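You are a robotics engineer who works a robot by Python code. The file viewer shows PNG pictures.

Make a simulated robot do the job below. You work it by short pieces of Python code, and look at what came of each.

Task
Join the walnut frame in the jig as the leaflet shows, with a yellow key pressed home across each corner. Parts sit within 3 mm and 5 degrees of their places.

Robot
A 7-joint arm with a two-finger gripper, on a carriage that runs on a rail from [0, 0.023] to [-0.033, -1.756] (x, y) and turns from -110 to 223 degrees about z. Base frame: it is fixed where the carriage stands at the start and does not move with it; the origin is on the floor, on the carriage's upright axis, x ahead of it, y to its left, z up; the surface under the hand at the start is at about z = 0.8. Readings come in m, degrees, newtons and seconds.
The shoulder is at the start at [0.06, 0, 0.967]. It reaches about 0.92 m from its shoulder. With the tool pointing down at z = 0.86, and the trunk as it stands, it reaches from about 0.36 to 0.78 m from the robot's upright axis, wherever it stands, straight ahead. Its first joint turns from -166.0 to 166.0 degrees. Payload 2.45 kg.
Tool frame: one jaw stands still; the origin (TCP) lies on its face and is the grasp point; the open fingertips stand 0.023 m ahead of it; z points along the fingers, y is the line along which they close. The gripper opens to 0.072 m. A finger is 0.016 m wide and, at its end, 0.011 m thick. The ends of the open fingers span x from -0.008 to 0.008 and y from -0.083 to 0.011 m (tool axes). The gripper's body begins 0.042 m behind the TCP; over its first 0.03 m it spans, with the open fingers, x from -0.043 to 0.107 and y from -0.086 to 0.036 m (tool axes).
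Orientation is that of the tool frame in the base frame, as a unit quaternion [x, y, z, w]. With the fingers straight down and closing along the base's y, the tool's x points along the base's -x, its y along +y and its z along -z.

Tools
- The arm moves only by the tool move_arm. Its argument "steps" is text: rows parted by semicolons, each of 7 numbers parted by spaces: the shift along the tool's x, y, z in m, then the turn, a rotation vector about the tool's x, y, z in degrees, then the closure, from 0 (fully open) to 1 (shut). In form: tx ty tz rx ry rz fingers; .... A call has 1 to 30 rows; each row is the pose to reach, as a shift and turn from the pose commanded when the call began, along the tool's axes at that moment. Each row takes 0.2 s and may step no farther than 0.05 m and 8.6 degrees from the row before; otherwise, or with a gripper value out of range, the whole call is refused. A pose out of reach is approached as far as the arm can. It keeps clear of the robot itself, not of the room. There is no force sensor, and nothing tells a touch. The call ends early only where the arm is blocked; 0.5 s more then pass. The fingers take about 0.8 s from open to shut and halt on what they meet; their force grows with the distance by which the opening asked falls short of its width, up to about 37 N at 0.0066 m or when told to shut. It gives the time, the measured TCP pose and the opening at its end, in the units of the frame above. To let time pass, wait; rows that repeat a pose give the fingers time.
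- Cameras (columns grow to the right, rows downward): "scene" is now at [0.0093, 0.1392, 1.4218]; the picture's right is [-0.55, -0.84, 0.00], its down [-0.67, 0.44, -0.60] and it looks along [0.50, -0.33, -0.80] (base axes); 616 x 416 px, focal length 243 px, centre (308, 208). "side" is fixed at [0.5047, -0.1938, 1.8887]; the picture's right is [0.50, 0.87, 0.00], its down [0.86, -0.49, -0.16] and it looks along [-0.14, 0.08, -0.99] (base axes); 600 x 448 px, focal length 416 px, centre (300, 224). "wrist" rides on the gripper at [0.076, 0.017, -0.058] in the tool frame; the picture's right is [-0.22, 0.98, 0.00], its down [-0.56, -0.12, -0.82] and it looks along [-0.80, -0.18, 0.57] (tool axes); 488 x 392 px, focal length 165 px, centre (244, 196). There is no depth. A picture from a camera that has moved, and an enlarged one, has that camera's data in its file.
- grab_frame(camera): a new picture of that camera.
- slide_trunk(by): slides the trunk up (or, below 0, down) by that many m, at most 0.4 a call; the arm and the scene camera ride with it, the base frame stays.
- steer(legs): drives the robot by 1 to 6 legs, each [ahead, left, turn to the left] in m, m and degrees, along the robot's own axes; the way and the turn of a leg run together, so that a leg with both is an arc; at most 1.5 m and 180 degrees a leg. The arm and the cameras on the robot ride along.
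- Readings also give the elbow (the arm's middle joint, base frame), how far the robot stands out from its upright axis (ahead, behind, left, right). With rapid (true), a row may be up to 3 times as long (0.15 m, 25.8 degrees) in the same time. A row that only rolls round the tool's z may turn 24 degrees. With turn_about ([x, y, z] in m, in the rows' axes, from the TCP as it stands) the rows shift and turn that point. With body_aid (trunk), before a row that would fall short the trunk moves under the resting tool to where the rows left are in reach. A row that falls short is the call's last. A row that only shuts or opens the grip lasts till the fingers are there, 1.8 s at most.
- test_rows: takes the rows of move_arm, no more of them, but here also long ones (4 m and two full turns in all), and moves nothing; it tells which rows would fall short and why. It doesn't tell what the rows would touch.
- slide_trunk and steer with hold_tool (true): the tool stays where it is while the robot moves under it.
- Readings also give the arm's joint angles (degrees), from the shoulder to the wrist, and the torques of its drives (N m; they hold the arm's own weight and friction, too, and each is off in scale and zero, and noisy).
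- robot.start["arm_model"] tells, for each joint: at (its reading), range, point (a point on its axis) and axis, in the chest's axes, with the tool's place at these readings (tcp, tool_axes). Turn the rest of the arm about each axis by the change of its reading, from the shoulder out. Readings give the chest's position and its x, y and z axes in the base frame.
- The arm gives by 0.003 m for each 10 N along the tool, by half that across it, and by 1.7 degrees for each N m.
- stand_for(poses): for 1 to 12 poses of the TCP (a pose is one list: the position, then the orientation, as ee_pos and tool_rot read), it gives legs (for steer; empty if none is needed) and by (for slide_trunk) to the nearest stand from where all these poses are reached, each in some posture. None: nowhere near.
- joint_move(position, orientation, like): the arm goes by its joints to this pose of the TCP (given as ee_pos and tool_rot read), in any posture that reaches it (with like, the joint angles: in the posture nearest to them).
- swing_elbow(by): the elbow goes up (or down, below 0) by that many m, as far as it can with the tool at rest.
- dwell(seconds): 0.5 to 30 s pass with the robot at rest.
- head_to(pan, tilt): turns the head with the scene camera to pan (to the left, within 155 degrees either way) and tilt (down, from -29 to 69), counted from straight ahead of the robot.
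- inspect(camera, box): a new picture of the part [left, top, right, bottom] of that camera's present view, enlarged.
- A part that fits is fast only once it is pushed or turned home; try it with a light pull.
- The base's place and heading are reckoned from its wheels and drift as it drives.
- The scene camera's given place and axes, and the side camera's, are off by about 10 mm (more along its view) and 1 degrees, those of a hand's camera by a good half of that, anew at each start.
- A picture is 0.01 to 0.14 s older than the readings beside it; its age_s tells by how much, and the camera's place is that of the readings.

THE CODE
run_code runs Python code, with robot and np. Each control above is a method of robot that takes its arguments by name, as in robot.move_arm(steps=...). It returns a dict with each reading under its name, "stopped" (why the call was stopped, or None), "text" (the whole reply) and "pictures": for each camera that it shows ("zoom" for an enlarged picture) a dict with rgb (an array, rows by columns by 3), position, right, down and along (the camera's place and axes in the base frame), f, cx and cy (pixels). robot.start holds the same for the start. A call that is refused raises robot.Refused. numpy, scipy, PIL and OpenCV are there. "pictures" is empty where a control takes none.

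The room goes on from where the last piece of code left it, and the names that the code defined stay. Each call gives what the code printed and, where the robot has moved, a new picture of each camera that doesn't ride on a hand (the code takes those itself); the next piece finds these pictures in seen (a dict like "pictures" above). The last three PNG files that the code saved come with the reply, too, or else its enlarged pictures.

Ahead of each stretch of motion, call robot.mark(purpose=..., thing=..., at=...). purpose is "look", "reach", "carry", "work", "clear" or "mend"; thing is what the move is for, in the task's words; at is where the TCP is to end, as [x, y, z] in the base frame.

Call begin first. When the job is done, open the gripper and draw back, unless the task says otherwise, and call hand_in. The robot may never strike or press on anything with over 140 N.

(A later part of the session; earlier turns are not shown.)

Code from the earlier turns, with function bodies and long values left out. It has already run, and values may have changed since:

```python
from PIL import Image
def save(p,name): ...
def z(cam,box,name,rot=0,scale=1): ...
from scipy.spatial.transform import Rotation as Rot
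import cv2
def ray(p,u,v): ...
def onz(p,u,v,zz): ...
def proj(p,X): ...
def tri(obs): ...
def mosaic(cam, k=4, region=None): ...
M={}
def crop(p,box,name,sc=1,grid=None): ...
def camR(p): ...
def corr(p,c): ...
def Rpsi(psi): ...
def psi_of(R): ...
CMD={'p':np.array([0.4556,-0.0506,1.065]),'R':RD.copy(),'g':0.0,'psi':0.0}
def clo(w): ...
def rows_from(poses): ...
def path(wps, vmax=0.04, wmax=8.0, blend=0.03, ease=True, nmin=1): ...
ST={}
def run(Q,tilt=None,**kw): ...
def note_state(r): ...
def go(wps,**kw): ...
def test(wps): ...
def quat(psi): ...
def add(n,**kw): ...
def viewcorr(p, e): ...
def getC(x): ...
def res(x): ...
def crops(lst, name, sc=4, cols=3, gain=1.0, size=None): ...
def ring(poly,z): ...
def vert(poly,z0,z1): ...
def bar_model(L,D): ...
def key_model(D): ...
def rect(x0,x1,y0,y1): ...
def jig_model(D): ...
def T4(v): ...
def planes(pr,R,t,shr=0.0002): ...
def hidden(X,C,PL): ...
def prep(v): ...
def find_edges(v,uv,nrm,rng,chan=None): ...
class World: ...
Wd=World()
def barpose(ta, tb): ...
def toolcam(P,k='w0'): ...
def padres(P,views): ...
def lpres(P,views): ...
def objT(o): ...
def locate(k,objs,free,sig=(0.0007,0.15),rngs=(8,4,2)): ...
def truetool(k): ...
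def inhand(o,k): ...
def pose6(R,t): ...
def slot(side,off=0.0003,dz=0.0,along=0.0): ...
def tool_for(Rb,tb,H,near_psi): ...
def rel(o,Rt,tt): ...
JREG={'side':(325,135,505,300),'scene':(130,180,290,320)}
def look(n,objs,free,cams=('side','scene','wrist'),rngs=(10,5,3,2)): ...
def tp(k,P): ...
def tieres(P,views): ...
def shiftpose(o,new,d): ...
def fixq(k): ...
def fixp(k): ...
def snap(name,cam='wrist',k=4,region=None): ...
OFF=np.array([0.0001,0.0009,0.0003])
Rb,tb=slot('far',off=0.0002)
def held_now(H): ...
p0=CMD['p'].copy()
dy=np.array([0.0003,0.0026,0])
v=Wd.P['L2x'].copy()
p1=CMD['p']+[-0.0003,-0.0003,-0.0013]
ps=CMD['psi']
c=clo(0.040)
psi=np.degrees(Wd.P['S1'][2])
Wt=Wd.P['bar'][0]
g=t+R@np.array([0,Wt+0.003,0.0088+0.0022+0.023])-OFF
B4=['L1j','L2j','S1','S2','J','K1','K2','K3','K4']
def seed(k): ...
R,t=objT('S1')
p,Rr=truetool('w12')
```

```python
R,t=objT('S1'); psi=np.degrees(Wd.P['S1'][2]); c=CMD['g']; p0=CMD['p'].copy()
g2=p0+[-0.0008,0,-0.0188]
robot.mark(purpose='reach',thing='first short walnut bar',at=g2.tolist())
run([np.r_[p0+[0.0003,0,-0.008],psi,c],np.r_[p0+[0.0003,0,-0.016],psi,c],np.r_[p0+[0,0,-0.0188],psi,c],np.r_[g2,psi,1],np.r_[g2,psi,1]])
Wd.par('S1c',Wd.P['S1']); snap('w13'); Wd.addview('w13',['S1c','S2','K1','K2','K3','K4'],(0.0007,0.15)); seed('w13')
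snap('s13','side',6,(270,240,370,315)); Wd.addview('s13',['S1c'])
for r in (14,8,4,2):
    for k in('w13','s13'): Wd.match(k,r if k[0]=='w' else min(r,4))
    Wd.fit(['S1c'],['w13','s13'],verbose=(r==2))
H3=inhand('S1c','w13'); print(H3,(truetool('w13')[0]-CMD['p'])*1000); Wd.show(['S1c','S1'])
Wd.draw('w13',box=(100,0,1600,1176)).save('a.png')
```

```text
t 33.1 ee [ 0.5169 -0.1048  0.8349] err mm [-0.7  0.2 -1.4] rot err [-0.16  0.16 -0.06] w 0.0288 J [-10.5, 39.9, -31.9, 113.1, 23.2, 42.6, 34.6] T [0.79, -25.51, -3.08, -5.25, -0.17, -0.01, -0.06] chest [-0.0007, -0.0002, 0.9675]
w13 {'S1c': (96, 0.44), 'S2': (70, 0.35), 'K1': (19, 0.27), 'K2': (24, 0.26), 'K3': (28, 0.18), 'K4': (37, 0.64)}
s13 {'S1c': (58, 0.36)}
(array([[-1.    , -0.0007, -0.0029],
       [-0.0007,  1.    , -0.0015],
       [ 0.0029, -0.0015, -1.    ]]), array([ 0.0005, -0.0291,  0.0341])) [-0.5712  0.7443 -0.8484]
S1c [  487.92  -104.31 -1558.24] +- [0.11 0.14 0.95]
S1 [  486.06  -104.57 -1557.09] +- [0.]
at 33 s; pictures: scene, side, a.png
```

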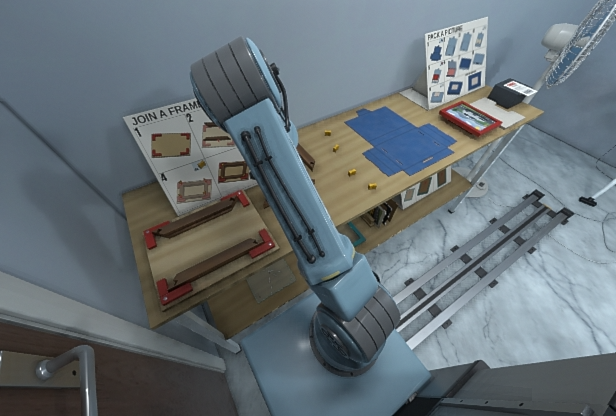

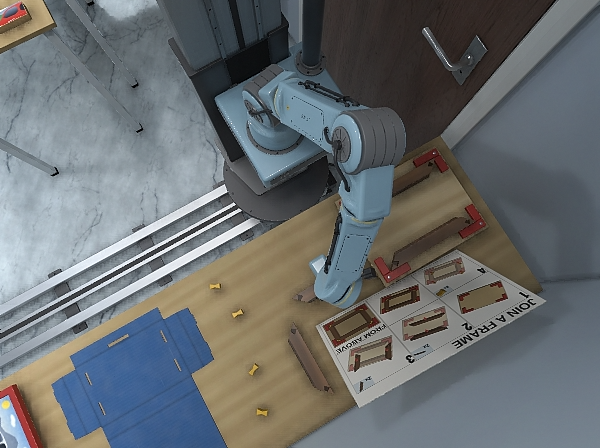

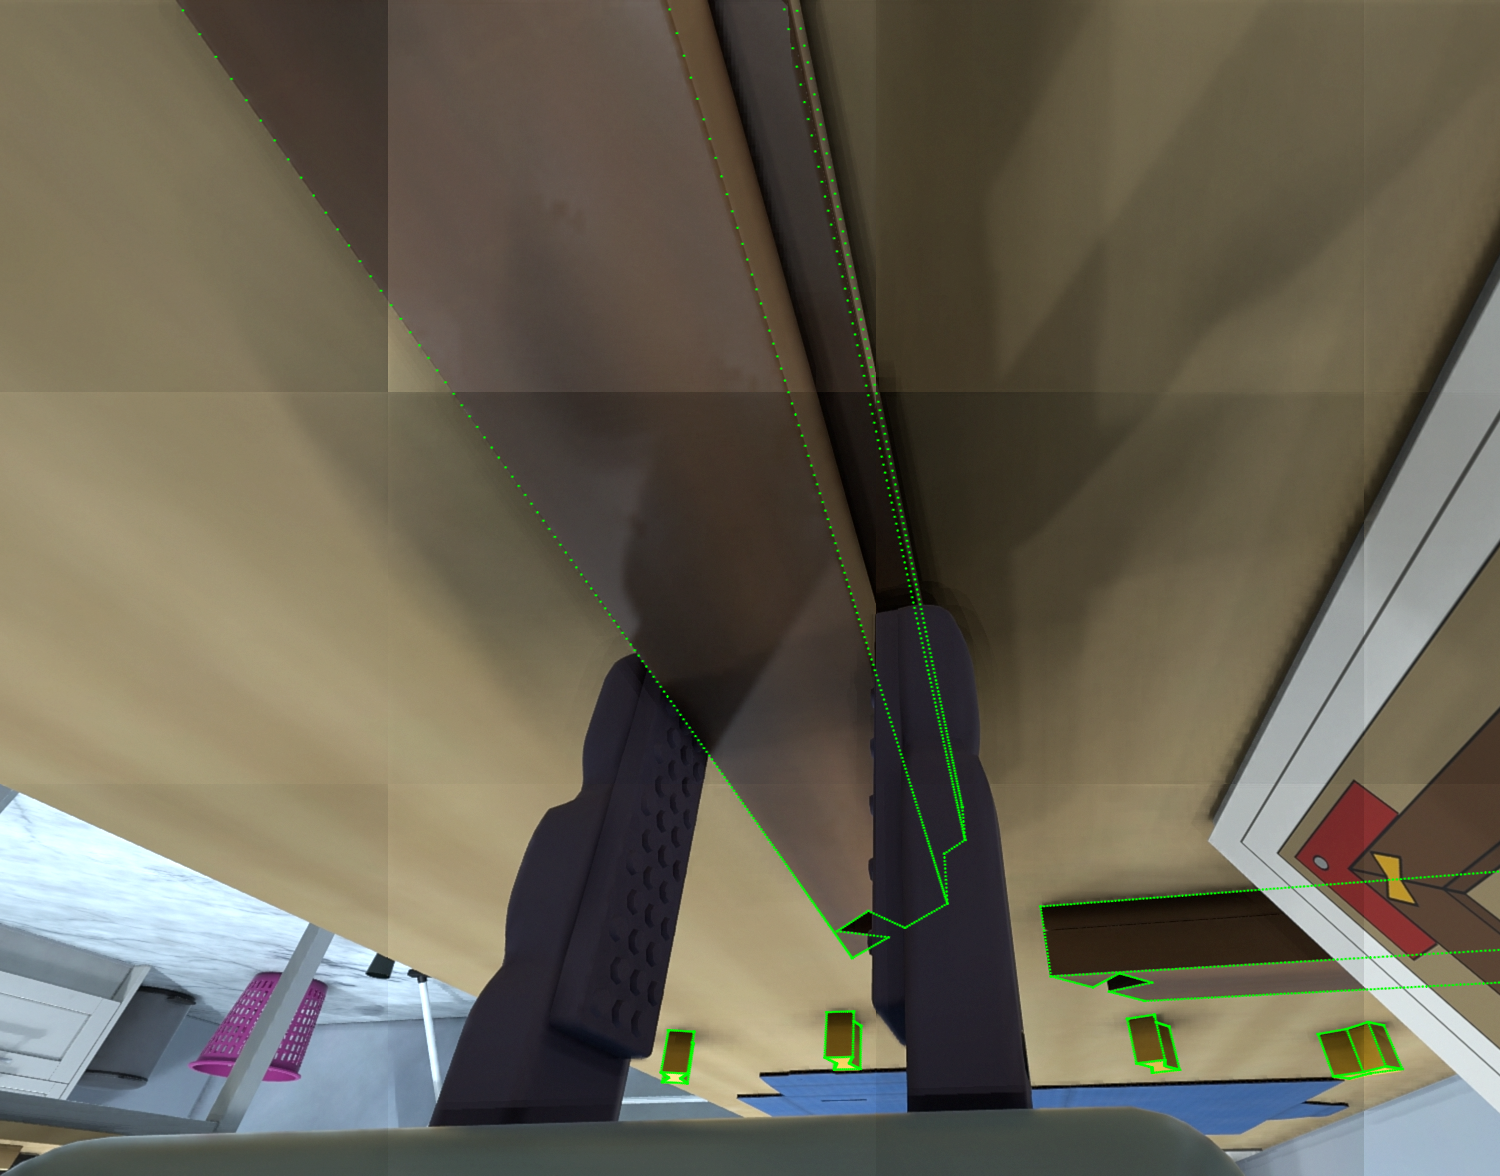

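```python
Rb,tb=slot('right',off=0.0,along=-0.0004); pt,ps=tool_for(Rb,tb,H3,0); print(pt,ps)
OFF=np.array([-0.0002,-0.0003,-0.0003]); pt=pt-OFF
robot.mark(purpose='carry',thing='first short walnut bar',at=pt.tolist())
wps=[(g2+[-0.003,0,0.052],psi,1),((0.478,-0.02,0.892),-35,1),(pt+[0,-0.012,0.04],ps,1),(pt+[0,-0.005,0.024],ps,1),(pt+[0,-0.004,0.014],ps,1)]
Q=path(wps,vmax=0.028,blend=0.05); print(len(Q)); run(Q)
Wd.par('S1x',held_now(H3),[1,1,1,1,0.005,0.005]); JREG['side']=(325,135,505,300)
def look(n,objs,free,cams=('side','scene','wrist'),rngs=(10,5,3,2)):
    ks=[]
    for cam in cams:
        k={'side':'s','scene':'h','wrist':'w'}[cam]+n
        snap(k,cam,4 if cam=='wrist' else 6,JREG.get(cam)); Wd.addview(k,objs,(0.0007,0.15)); ks.append(k)
        if cam=='wrist': Wd.P['e_'+k][:3]=M[k]['cmd'][0]+OFF-M[k]['ee']; Wd.P['e_'+k][3:]=Rot.from_matrix(CMD['R']@Rot.from_quat(M[k]['q']).as_matrix().T).as_rotvec()
    Wd.extra=[]; Wd.refine(free,ks,rngs); return ks
look('14',['S1x','L1j','L2j','J'],['S1x'])
rel('S1x',Rb,tb); print(inhand('S1x','w14'), (truetool('w14')[0]-CMD['p'])*1000)
Wd.draw('s14').save('a.png'); Wd.draw('h14').save('b.png'); Wd.draw('w14').save('c.png')
```

```text
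[0.4621 0.0796 0.8484] -1.0671504653056298
16
t 36.8 ee [0.4623 0.076  0.8628] err mm [0.  0.1 0.1] rot err [ 0.11 -0.   -0.08] w 0.0288 J [-19.0, 27.7, -10.4, 124.1, 1.2, 33.6, -6.3] T [0.56, -21.44, -0.98, -5.29, -0.16, -0.22, -0.07] chest [-0.0008, -0.0002, 0.9675]
s14 {'S1x': (114, 0.29), 'L1j': (80, 0.49), 'L2j': (153, 0.7), 'J': (229, 0.21)}
h14 {'S1x': (85, 0.36), 'L1j': (120, 0.16), 'L2j': (146, 0.47), 'J': (173, 0.65)}
w14 {'S1x': (95, 0.13), 'L2j': (103, 0.12)}
S1x off target: along,inward,up mm [ 1.12 -3.83 14.85] deg [0.54 0.07 0.11]
(array([[-1.    , -0.0002, -0.0026],
       [-0.0001,  0.9999, -0.012 ],
       [ 0.0026, -0.012 , -0.9999]]), array([ 0.0012, -0.0286,  0.0339])) [ 1.526  -0.5039  0.2729]
at 37 s; pictures: scene, side, a.png, b.png, c.png
```

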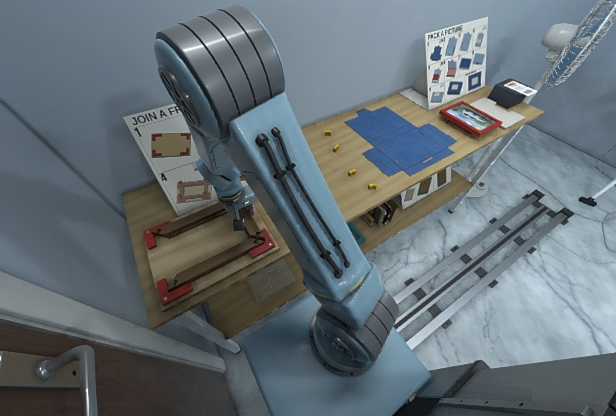

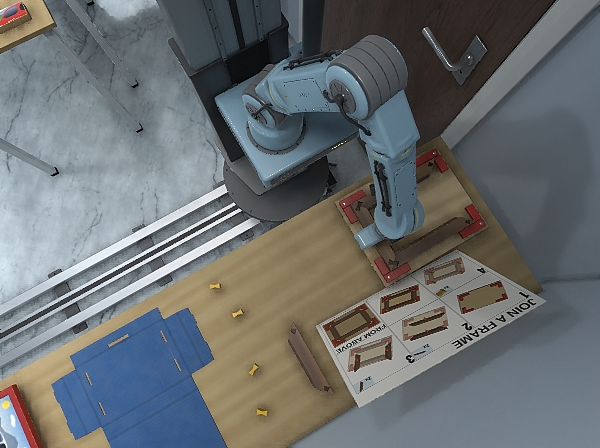

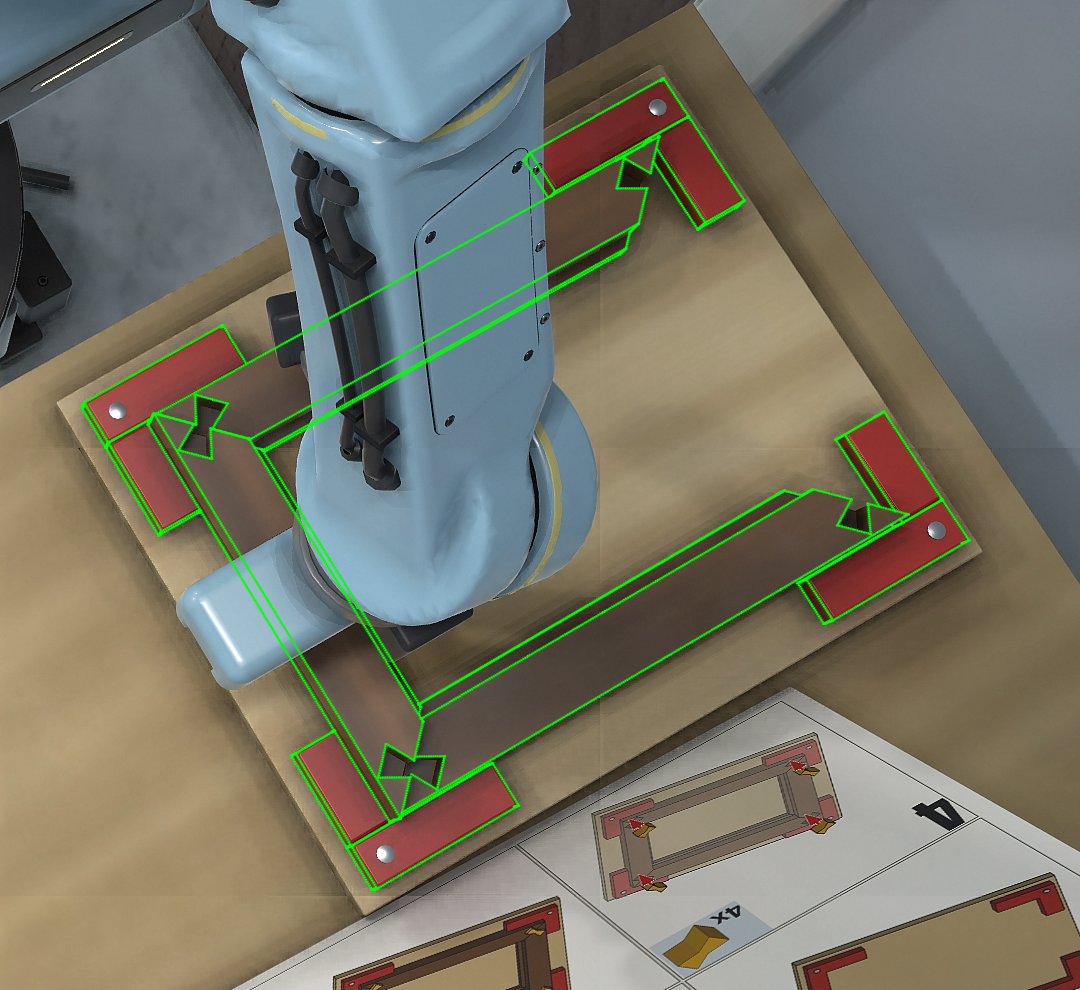

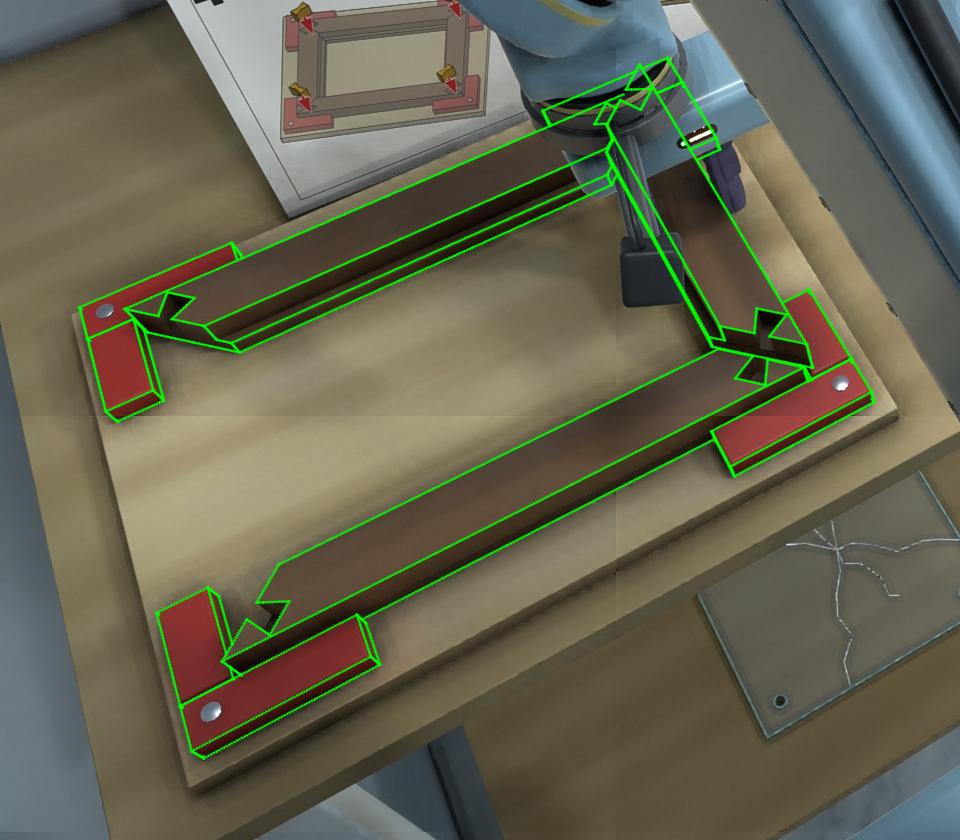

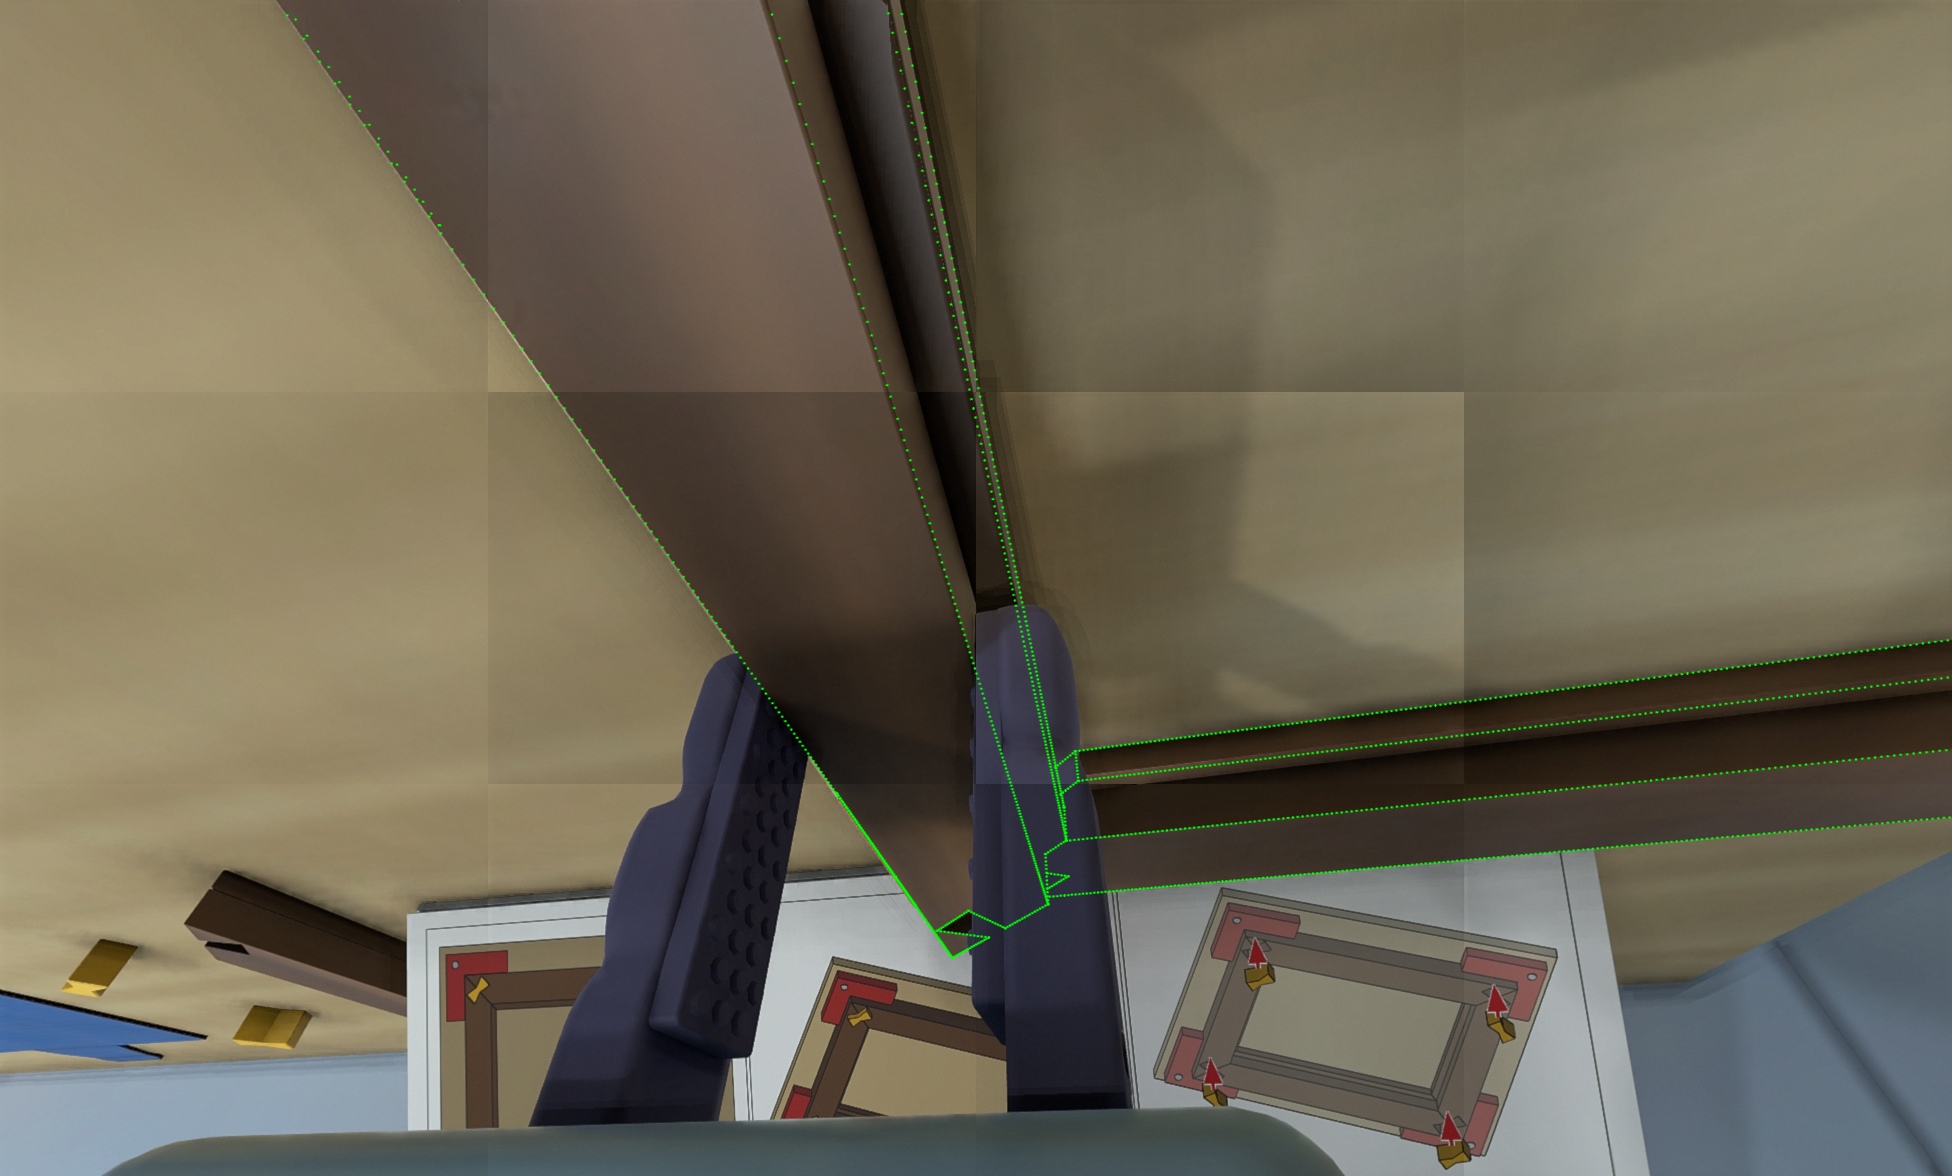

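```python
def addview(s,k,objs,sig=(0.0007,0.15)):
    v=prep(M[k]); s.views[k]=list(objs)
    if v['cam']=='scene': sig=(0.0012,0.12)
    if v['cam']!='side': s.par('e_'+k,np.zeros(6),[sig[0]]*3+[np.radians(sig[1])]*3)
World.addview=addview
for k in Wd.views:
    if k[0]=='h': Wd.prior['e_'+k]=(np.zeros(6),np.array([0.0012]*3+[np.radians(0.12)]*3))
p0=CMD['p'].copy(); ps=CMD['psi']-0.05; d=np.array([-0.0010,0.0033,0])
run([np.r_[p0+d*0.6+[0,0,-0.001],ps,1],np.r_[p0+d+[0,0,-0.002],ps,1],np.r_[p0+d+[0,0,-0.004],ps,1],np.r_[p0+d+[0,0,-0.008],ps,1],np.r_[p0+d+[0,0,-0.012],ps,1],np.r_[p0+d+[0,0,-0.014],ps,1]])
v=Wd.P['S1x'].copy(); v[:3]+=CMD['p']-p0; v[4:]=0; Wd.par('S1y',v,[1,1,1,1,0.003,0.003])
Wd.par('L1kj',Wd.P['L1j']); Wd.par('L2kj',Wd.P['L2j'])
look('15',['S1y','L1kj','L2kj','J'],['S1y','L1kj','L2kj'],rngs=(5,3,2))
rel('S1y',*slot('right',0)); rel('L1kj',*slot('near',0)); rel('L2kj',*slot('far',0)); print(inhand('S1y','w15'), (truetool('w15')[0]-CMD['p'])*1000)
crops([('s15',200,425,60),('s15',410,770,60),('h15',760,370,60)],'a.png',5,3,1.5)
```

```text
t 38.5 ee [0.4602 0.0801 0.8502] err mm [-1.1  0.9  1.5] rot err [ 0.    0.   -0.03] w 0.0288 J [-19.0, 29.4, -9.7, 124.5, 2.6, 31.0, -5.6] T [1.04, -22.66, -0.73, -4.91, -0.11, -0.17, -0.08] chest [-0.0007, -0.0002, 0.9675]
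s15 {'S1y': (117, 0.28), 'L1kj': (81, 0.49), 'L2kj': (163, 0.66), 'J': (249, 0.22)}
h15 {'S1y': (69, 0.36), 'L1kj': (119, 0.14), 'L2kj': (142, 0.47), 'J': (174, 0.47)}
w15 {'S1y': (96, 0.32), 'L2kj': (37, 0.1), 'J': (50, 0.12)}
S1y off target: along,inward,up mm [-0.15  0.09  0.58] deg [0.29 0.14 0.09]
L1kj off target: along,inward,up mm [-0.44  0.03  0.  ] deg [ 0.    0.   -0.49]
L2kj off target: along,inward,up mm [0.24 0.55 0.  ] deg [0.   0.   0.21]
(array([[-1.    ,  0.0023, -0.0007],
       [ 0.0023,  1.    , -0.0094],
       [ 0.0007, -0.0094, -1.    ]]), array([-0.0022, -0.0292,  0.0346])) [-1.462   0.7856  0.6165]
at 38 s; pictures: scene, side, a.png
```

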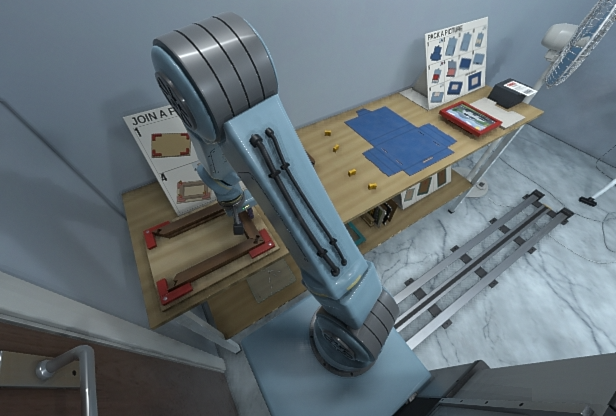

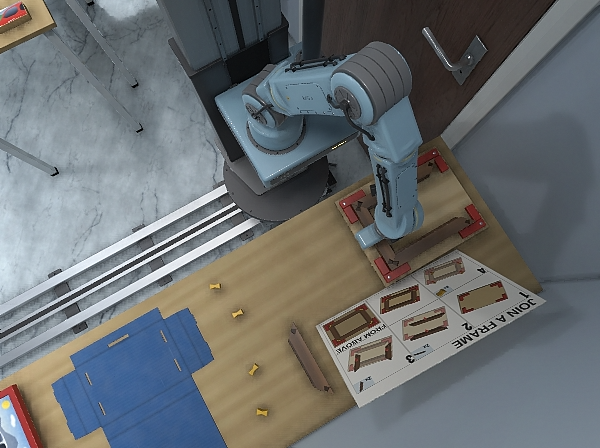

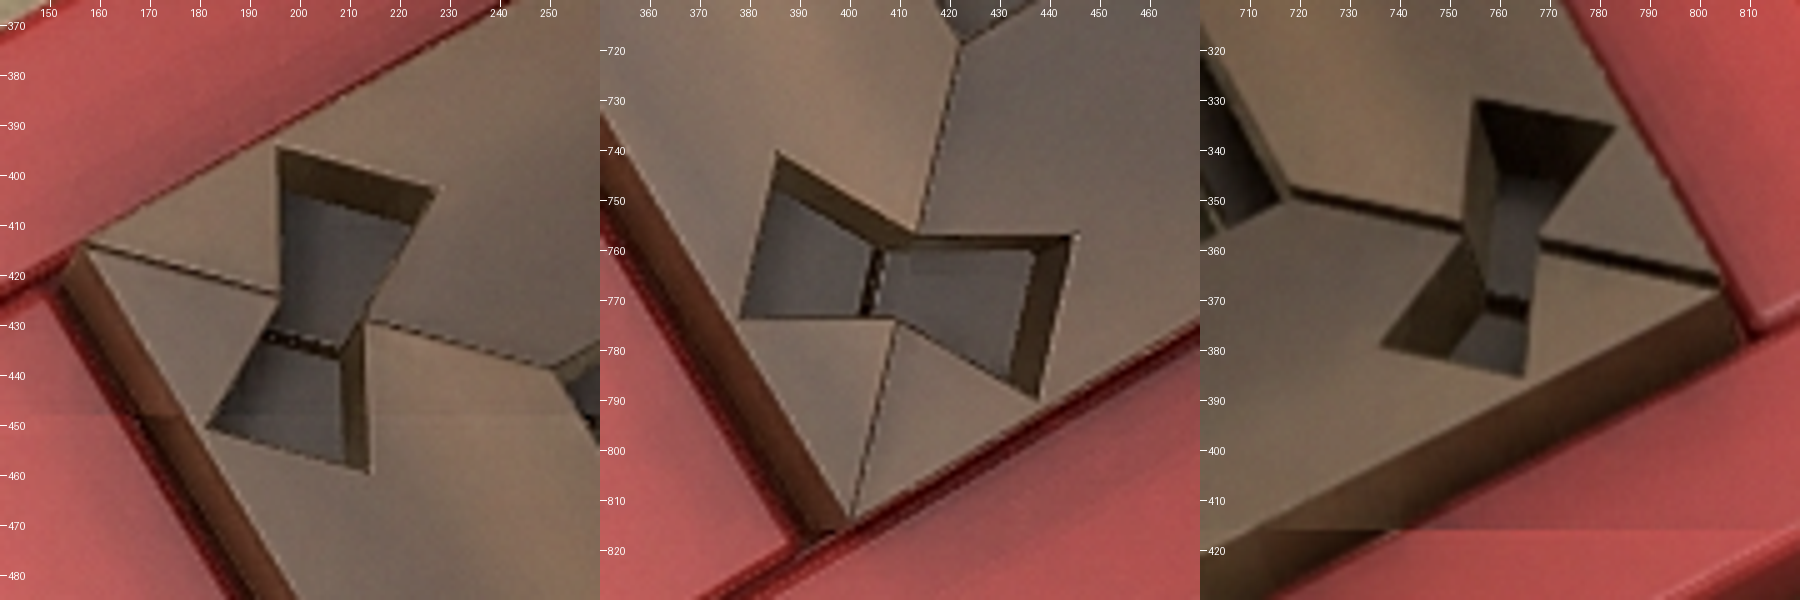

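```python
def vline(obs):
    A=[];b=[]
    for k,uvs in obs:
        c=Wd.cam(k)
        for uv in uvs:
            d=ray(c,*uv); n=np.array([-d[1],d[0]]); n/=np.linalg.norm(n); A.append(n); b.append(n@c['position'][:2])
    A=np.array(A);b=np.array(b); x=np.linalg.lstsq(A,b,rcond=None)[0]; return x,A@x-b
print('room corner',vline([('s0',[(2110,905),(2215,903)]),('h0',[(5,890),(65,955)]),('w0',[(1755,635),(1945,830)]),('w14',[(1780,945),(1945,1150)]),('w6',[(360,985),(285,1120)])]))
print('door frame, wall side',vline([('s0',[(1570,122),(1700,12)]),('w1',[(1565,850),(1850,1170)]),('w6',[(1140,912),(1147,1100)])]))
print(np.array(Wd.P['lp']).reshape(-1,3)[:6])
def hand_overlay(k,kw,box,sc):
    c=Wd.cam(k); p,Rr=truetool(kw); im=np.array(Image.fromarray(M[k]['rgb']).crop(box).resize((int((box[2]-box[0])*sc),int((box[3]-box[1])*sc)),Image.BICUBIC))
    def pl(X,col):
        uv=(proj(c,p+np.array(X)@Rr.T)-box[:2])*sc; cv2.polylines(im,[uv.astype(np.int32)],True,col,1,cv2.LINE_AA)
    a=np.linspace(0,6.28,60)
    for r,h,col in[(0.045,0.085,(255,0,0)),(0.045,0.11,(255,255,0)),(0.065,0.18,(0,255,0))]: pl(np.c_[r*np.cos(a),r*np.sin(a),-h+0*a],col)
    for h in(0.042,0.072): pl([(-0.02,-0.086,-h),(0.02,-0.086,-h),(0.02,0.025,-h),(-0.02,0.025,-h)],(255,0,255))
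    pl([(-0.043,-0.025,-.05),(-0.02,-0.025,-.05),(-0.02,0.015,-.05),(-0.043,0.015,-.05)],(0,255,255))
    return Image.fromarray(im)
hand_overlay('h3','w3',(1100,150,1620,750),2).save('a.png'); hand_overlay('h6','w6',(150,50,800,600),2).save('b.png'); hand_overlay('s3','w3',(100,300,700,900),2).save('c.png')
```

```text
room corner (array([0.8017, 0.4122]), array([-0.001 ,  0.0018,  0.0017, -0.0012,  0.0001,  0.    ,  0.0005, -0.0041,  0.0005,  0.0018]))
door frame, wall side (array([0.3396, 0.5099]), array([-0.0003,  0.006 ,  0.0124, -0.0303,  0.0003,  0.012 ]))
[[ 0.5805 -0.1858  0.8059]
 [ 0.6021  0.2313  0.8081]
 [ 0.7515  0.2237  1.0655]
 [ 0.664   0.0864  0.9254]
 [ 0.6558 -0.0476  0.926 ]
 [ 0.8036  0.3659  0.8018]]
at 38 s; pictures: a.png, b.png, c.png
```

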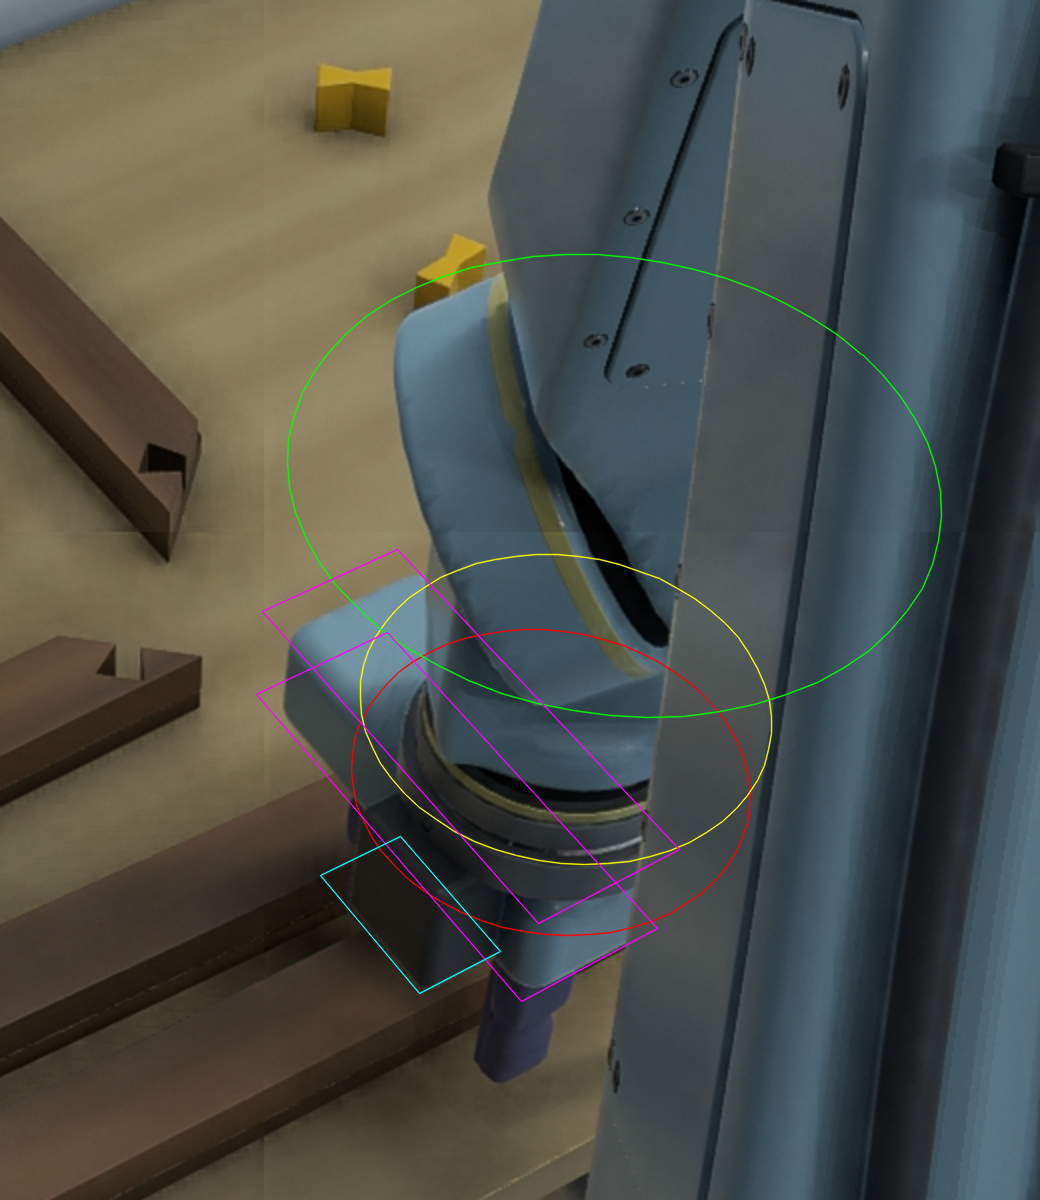

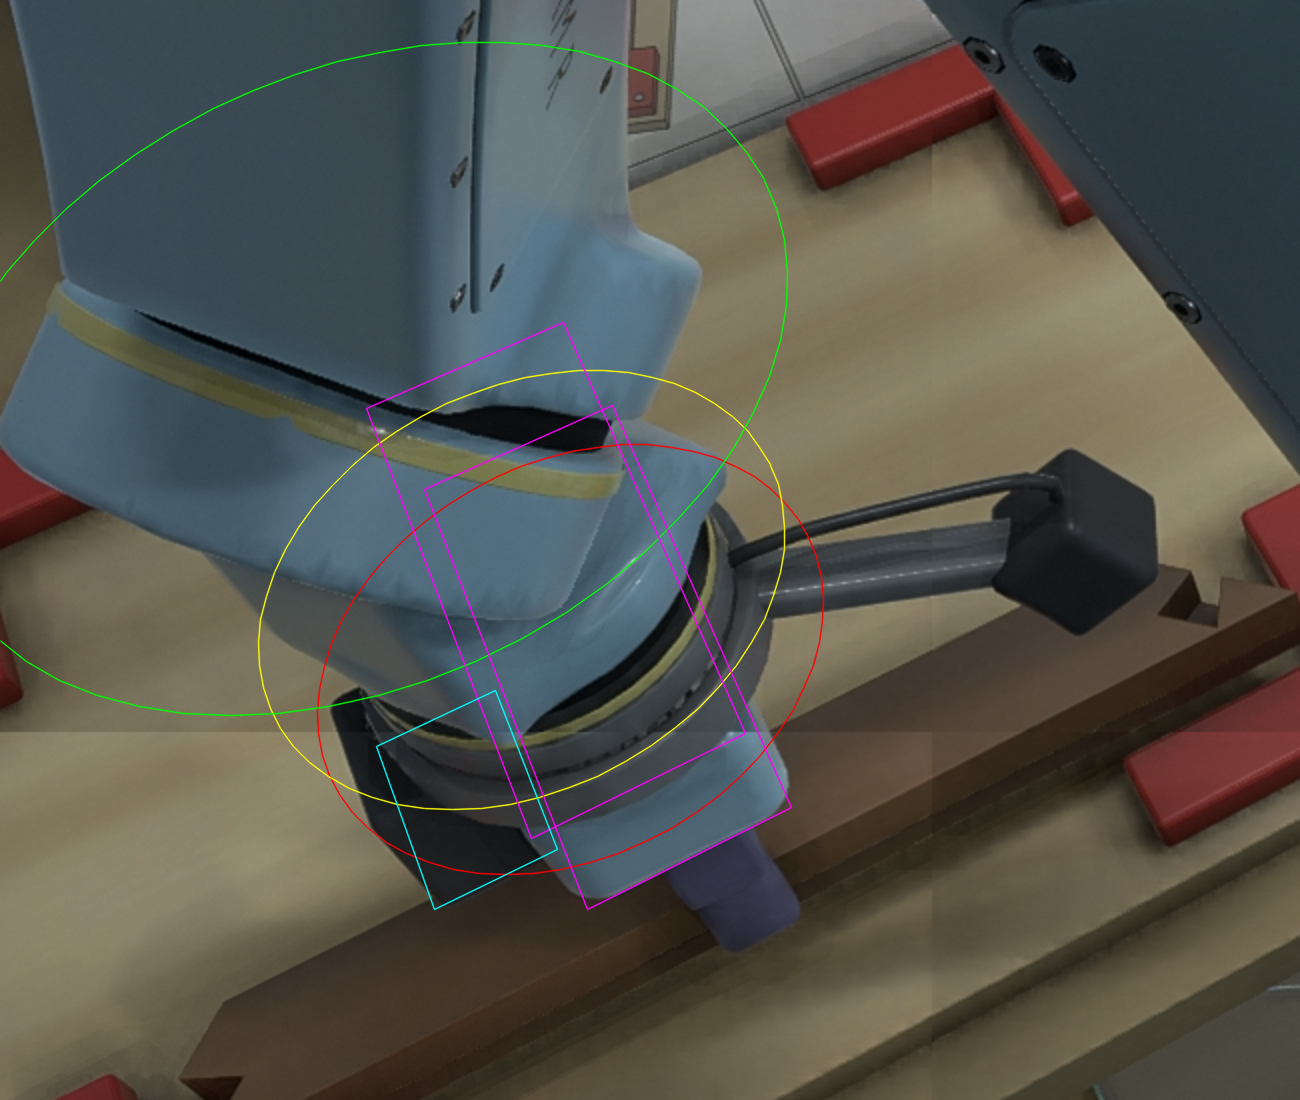

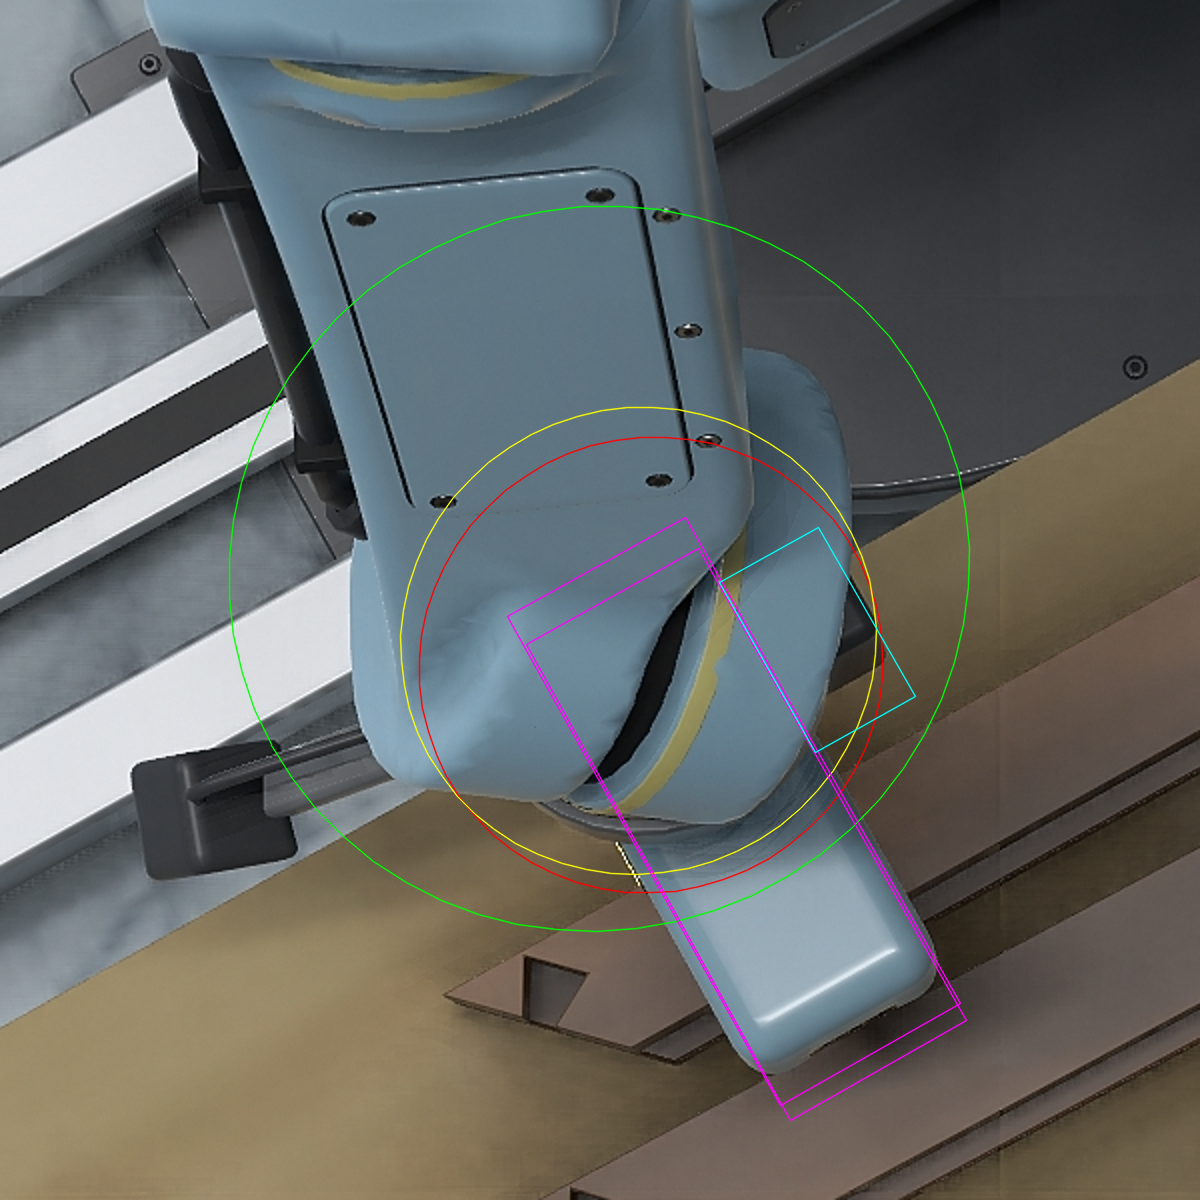

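```python
p1=CMD['p']+[0,0,-0.001]; ps=CMD['psi']
run([np.r_[p1,ps,1]])
robot.mark(purpose='clear',thing='first short walnut bar',at=(p1+[0,0,0.04]).tolist())
c=clo(0.040)
run([np.r_[p1,ps,c],np.r_[p1+[0,0.002,0.003],ps,c],np.r_[p1+[0,0.003,0.018],ps,c]])
R,t=objT('S2'); psi=np.degrees(Wd.P['S2'][2])-180
OFF=np.array([-0.0003,0.0008,-0.0003])
g=t+R@np.array([0.033,-0.003,0.0088+0.0022+0.023])-OFF; print(g,psi)
robot.mark(purpose='reach',thing='second short walnut bar',at=g.tolist())
go([(p1+[0.003,-0.005,0.045],ps,c),((0.545,-0.205,0.895),psi,c),(g+[-0.004,-0.001,0.045],psi,c),(g+[0,0,0.02],psi,c)],blend=0.05)
Wd.par('S1j',[*Wd.P['S1y'][:2],Wd.P['S1y'][3]])
B5=['L1kj','L2kj','S1j','S2','J','K1','K2','K3','K4']
JREG['side']=(240,135,505,420)
look('16',B5,['L1kj','L2kj','S1j'],rngs=(12,6,3,2)); rel('L1kj',*slot('near',0)); rel('L2kj',*slot('far',0)); rel('S1j',*slot('right',0))
R,t=objT('S2');p,Rr=truetool('w16'); print('tool in bar frame',R.T@(p-t)*1000,psi_of(Rr),(p-CMD['p'])*1000)
Wd.draw('s16').save('a.png'); Wd.draw('w16').save('b.png')
```

```text
t 38.7 ee [0.4602 0.0801 0.8501] err mm [-1.1  0.9  2.4] rot err [ 0.    0.   -0.03] w 0.0288 J [-19.0, 29.4, -9.7, 124.5, 2.6, 31.0, -5.6] T [0.87, -23.0, -1.11, -4.84, -0.18, -0.03, -0.09] chest [-0.0007, -0.0002, 0.9675]
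t 39.9 ee [0.4608 0.0818 0.8669] err mm [-0.5 -0.4  1.2] rot err [-0.   -0.11 -0.03] w 0.0401 J [-20.0, 27.3, -10.5, 123.9, 0.9, 34.2, -5.4] T [0.54, -22.05, -1.04, -5.5, -0.31, -0.02, -0.08] chest [-0.0007, -0.0002, 0.9675]
[ 0.6079 -0.2269  0.8357] -0.4329397050127568
t 42.8 ee [ 0.6089 -0.2269  0.8558] err mm [1.  0.  0.1] rot err [ 0.    0.   -0.03] w 0.0401 J [16.0, 47.0, -10.8, 83.6, -5.5, 58.9, -45.3] T [1.07, -33.41, -1.43, -7.26, -0.18, -0.33, -0.06] chest [-0.0009, 0.001, 0.9661]
s16 {'L1kj': (161, 0.33), 'L2kj': (164, 0.74), 'S1j': (148, 0.31), 'S2': (65, 0.61), 'J': (254, 0.23), 'K2': (6, 0.65), 'K3': (27, 0.28), 'K4': (31, 0.24)}
h16 {'L1kj': (120, 0.16), 'L2kj': (166, 0.44), 'S1j': (131, 0.17), 'J': (202, 0.55)}
w16 {'S2': (161, 0.25), 'K3': (91, 0.62), 'K4': (55, 0.45)}
L1kj off target: along,inward,up mm [-0.35  0.16  0.  ] deg [ 0.   0.  -0.5]
L2kj off target: along,inward,up mm [0.36 0.48 0.  ] deg [0.   0.   0.21]
S1j off target: along,inward,up mm [-0.3  -0.52  0.  ] deg [0.   0.   0.05]
tool in bar frame [32.4182 -4.2418 55.3572] -0.44787738460050824 [0.2912 2.0374 1.0572]
at 43 s; pictures: scene, side, a.png, b.png
```

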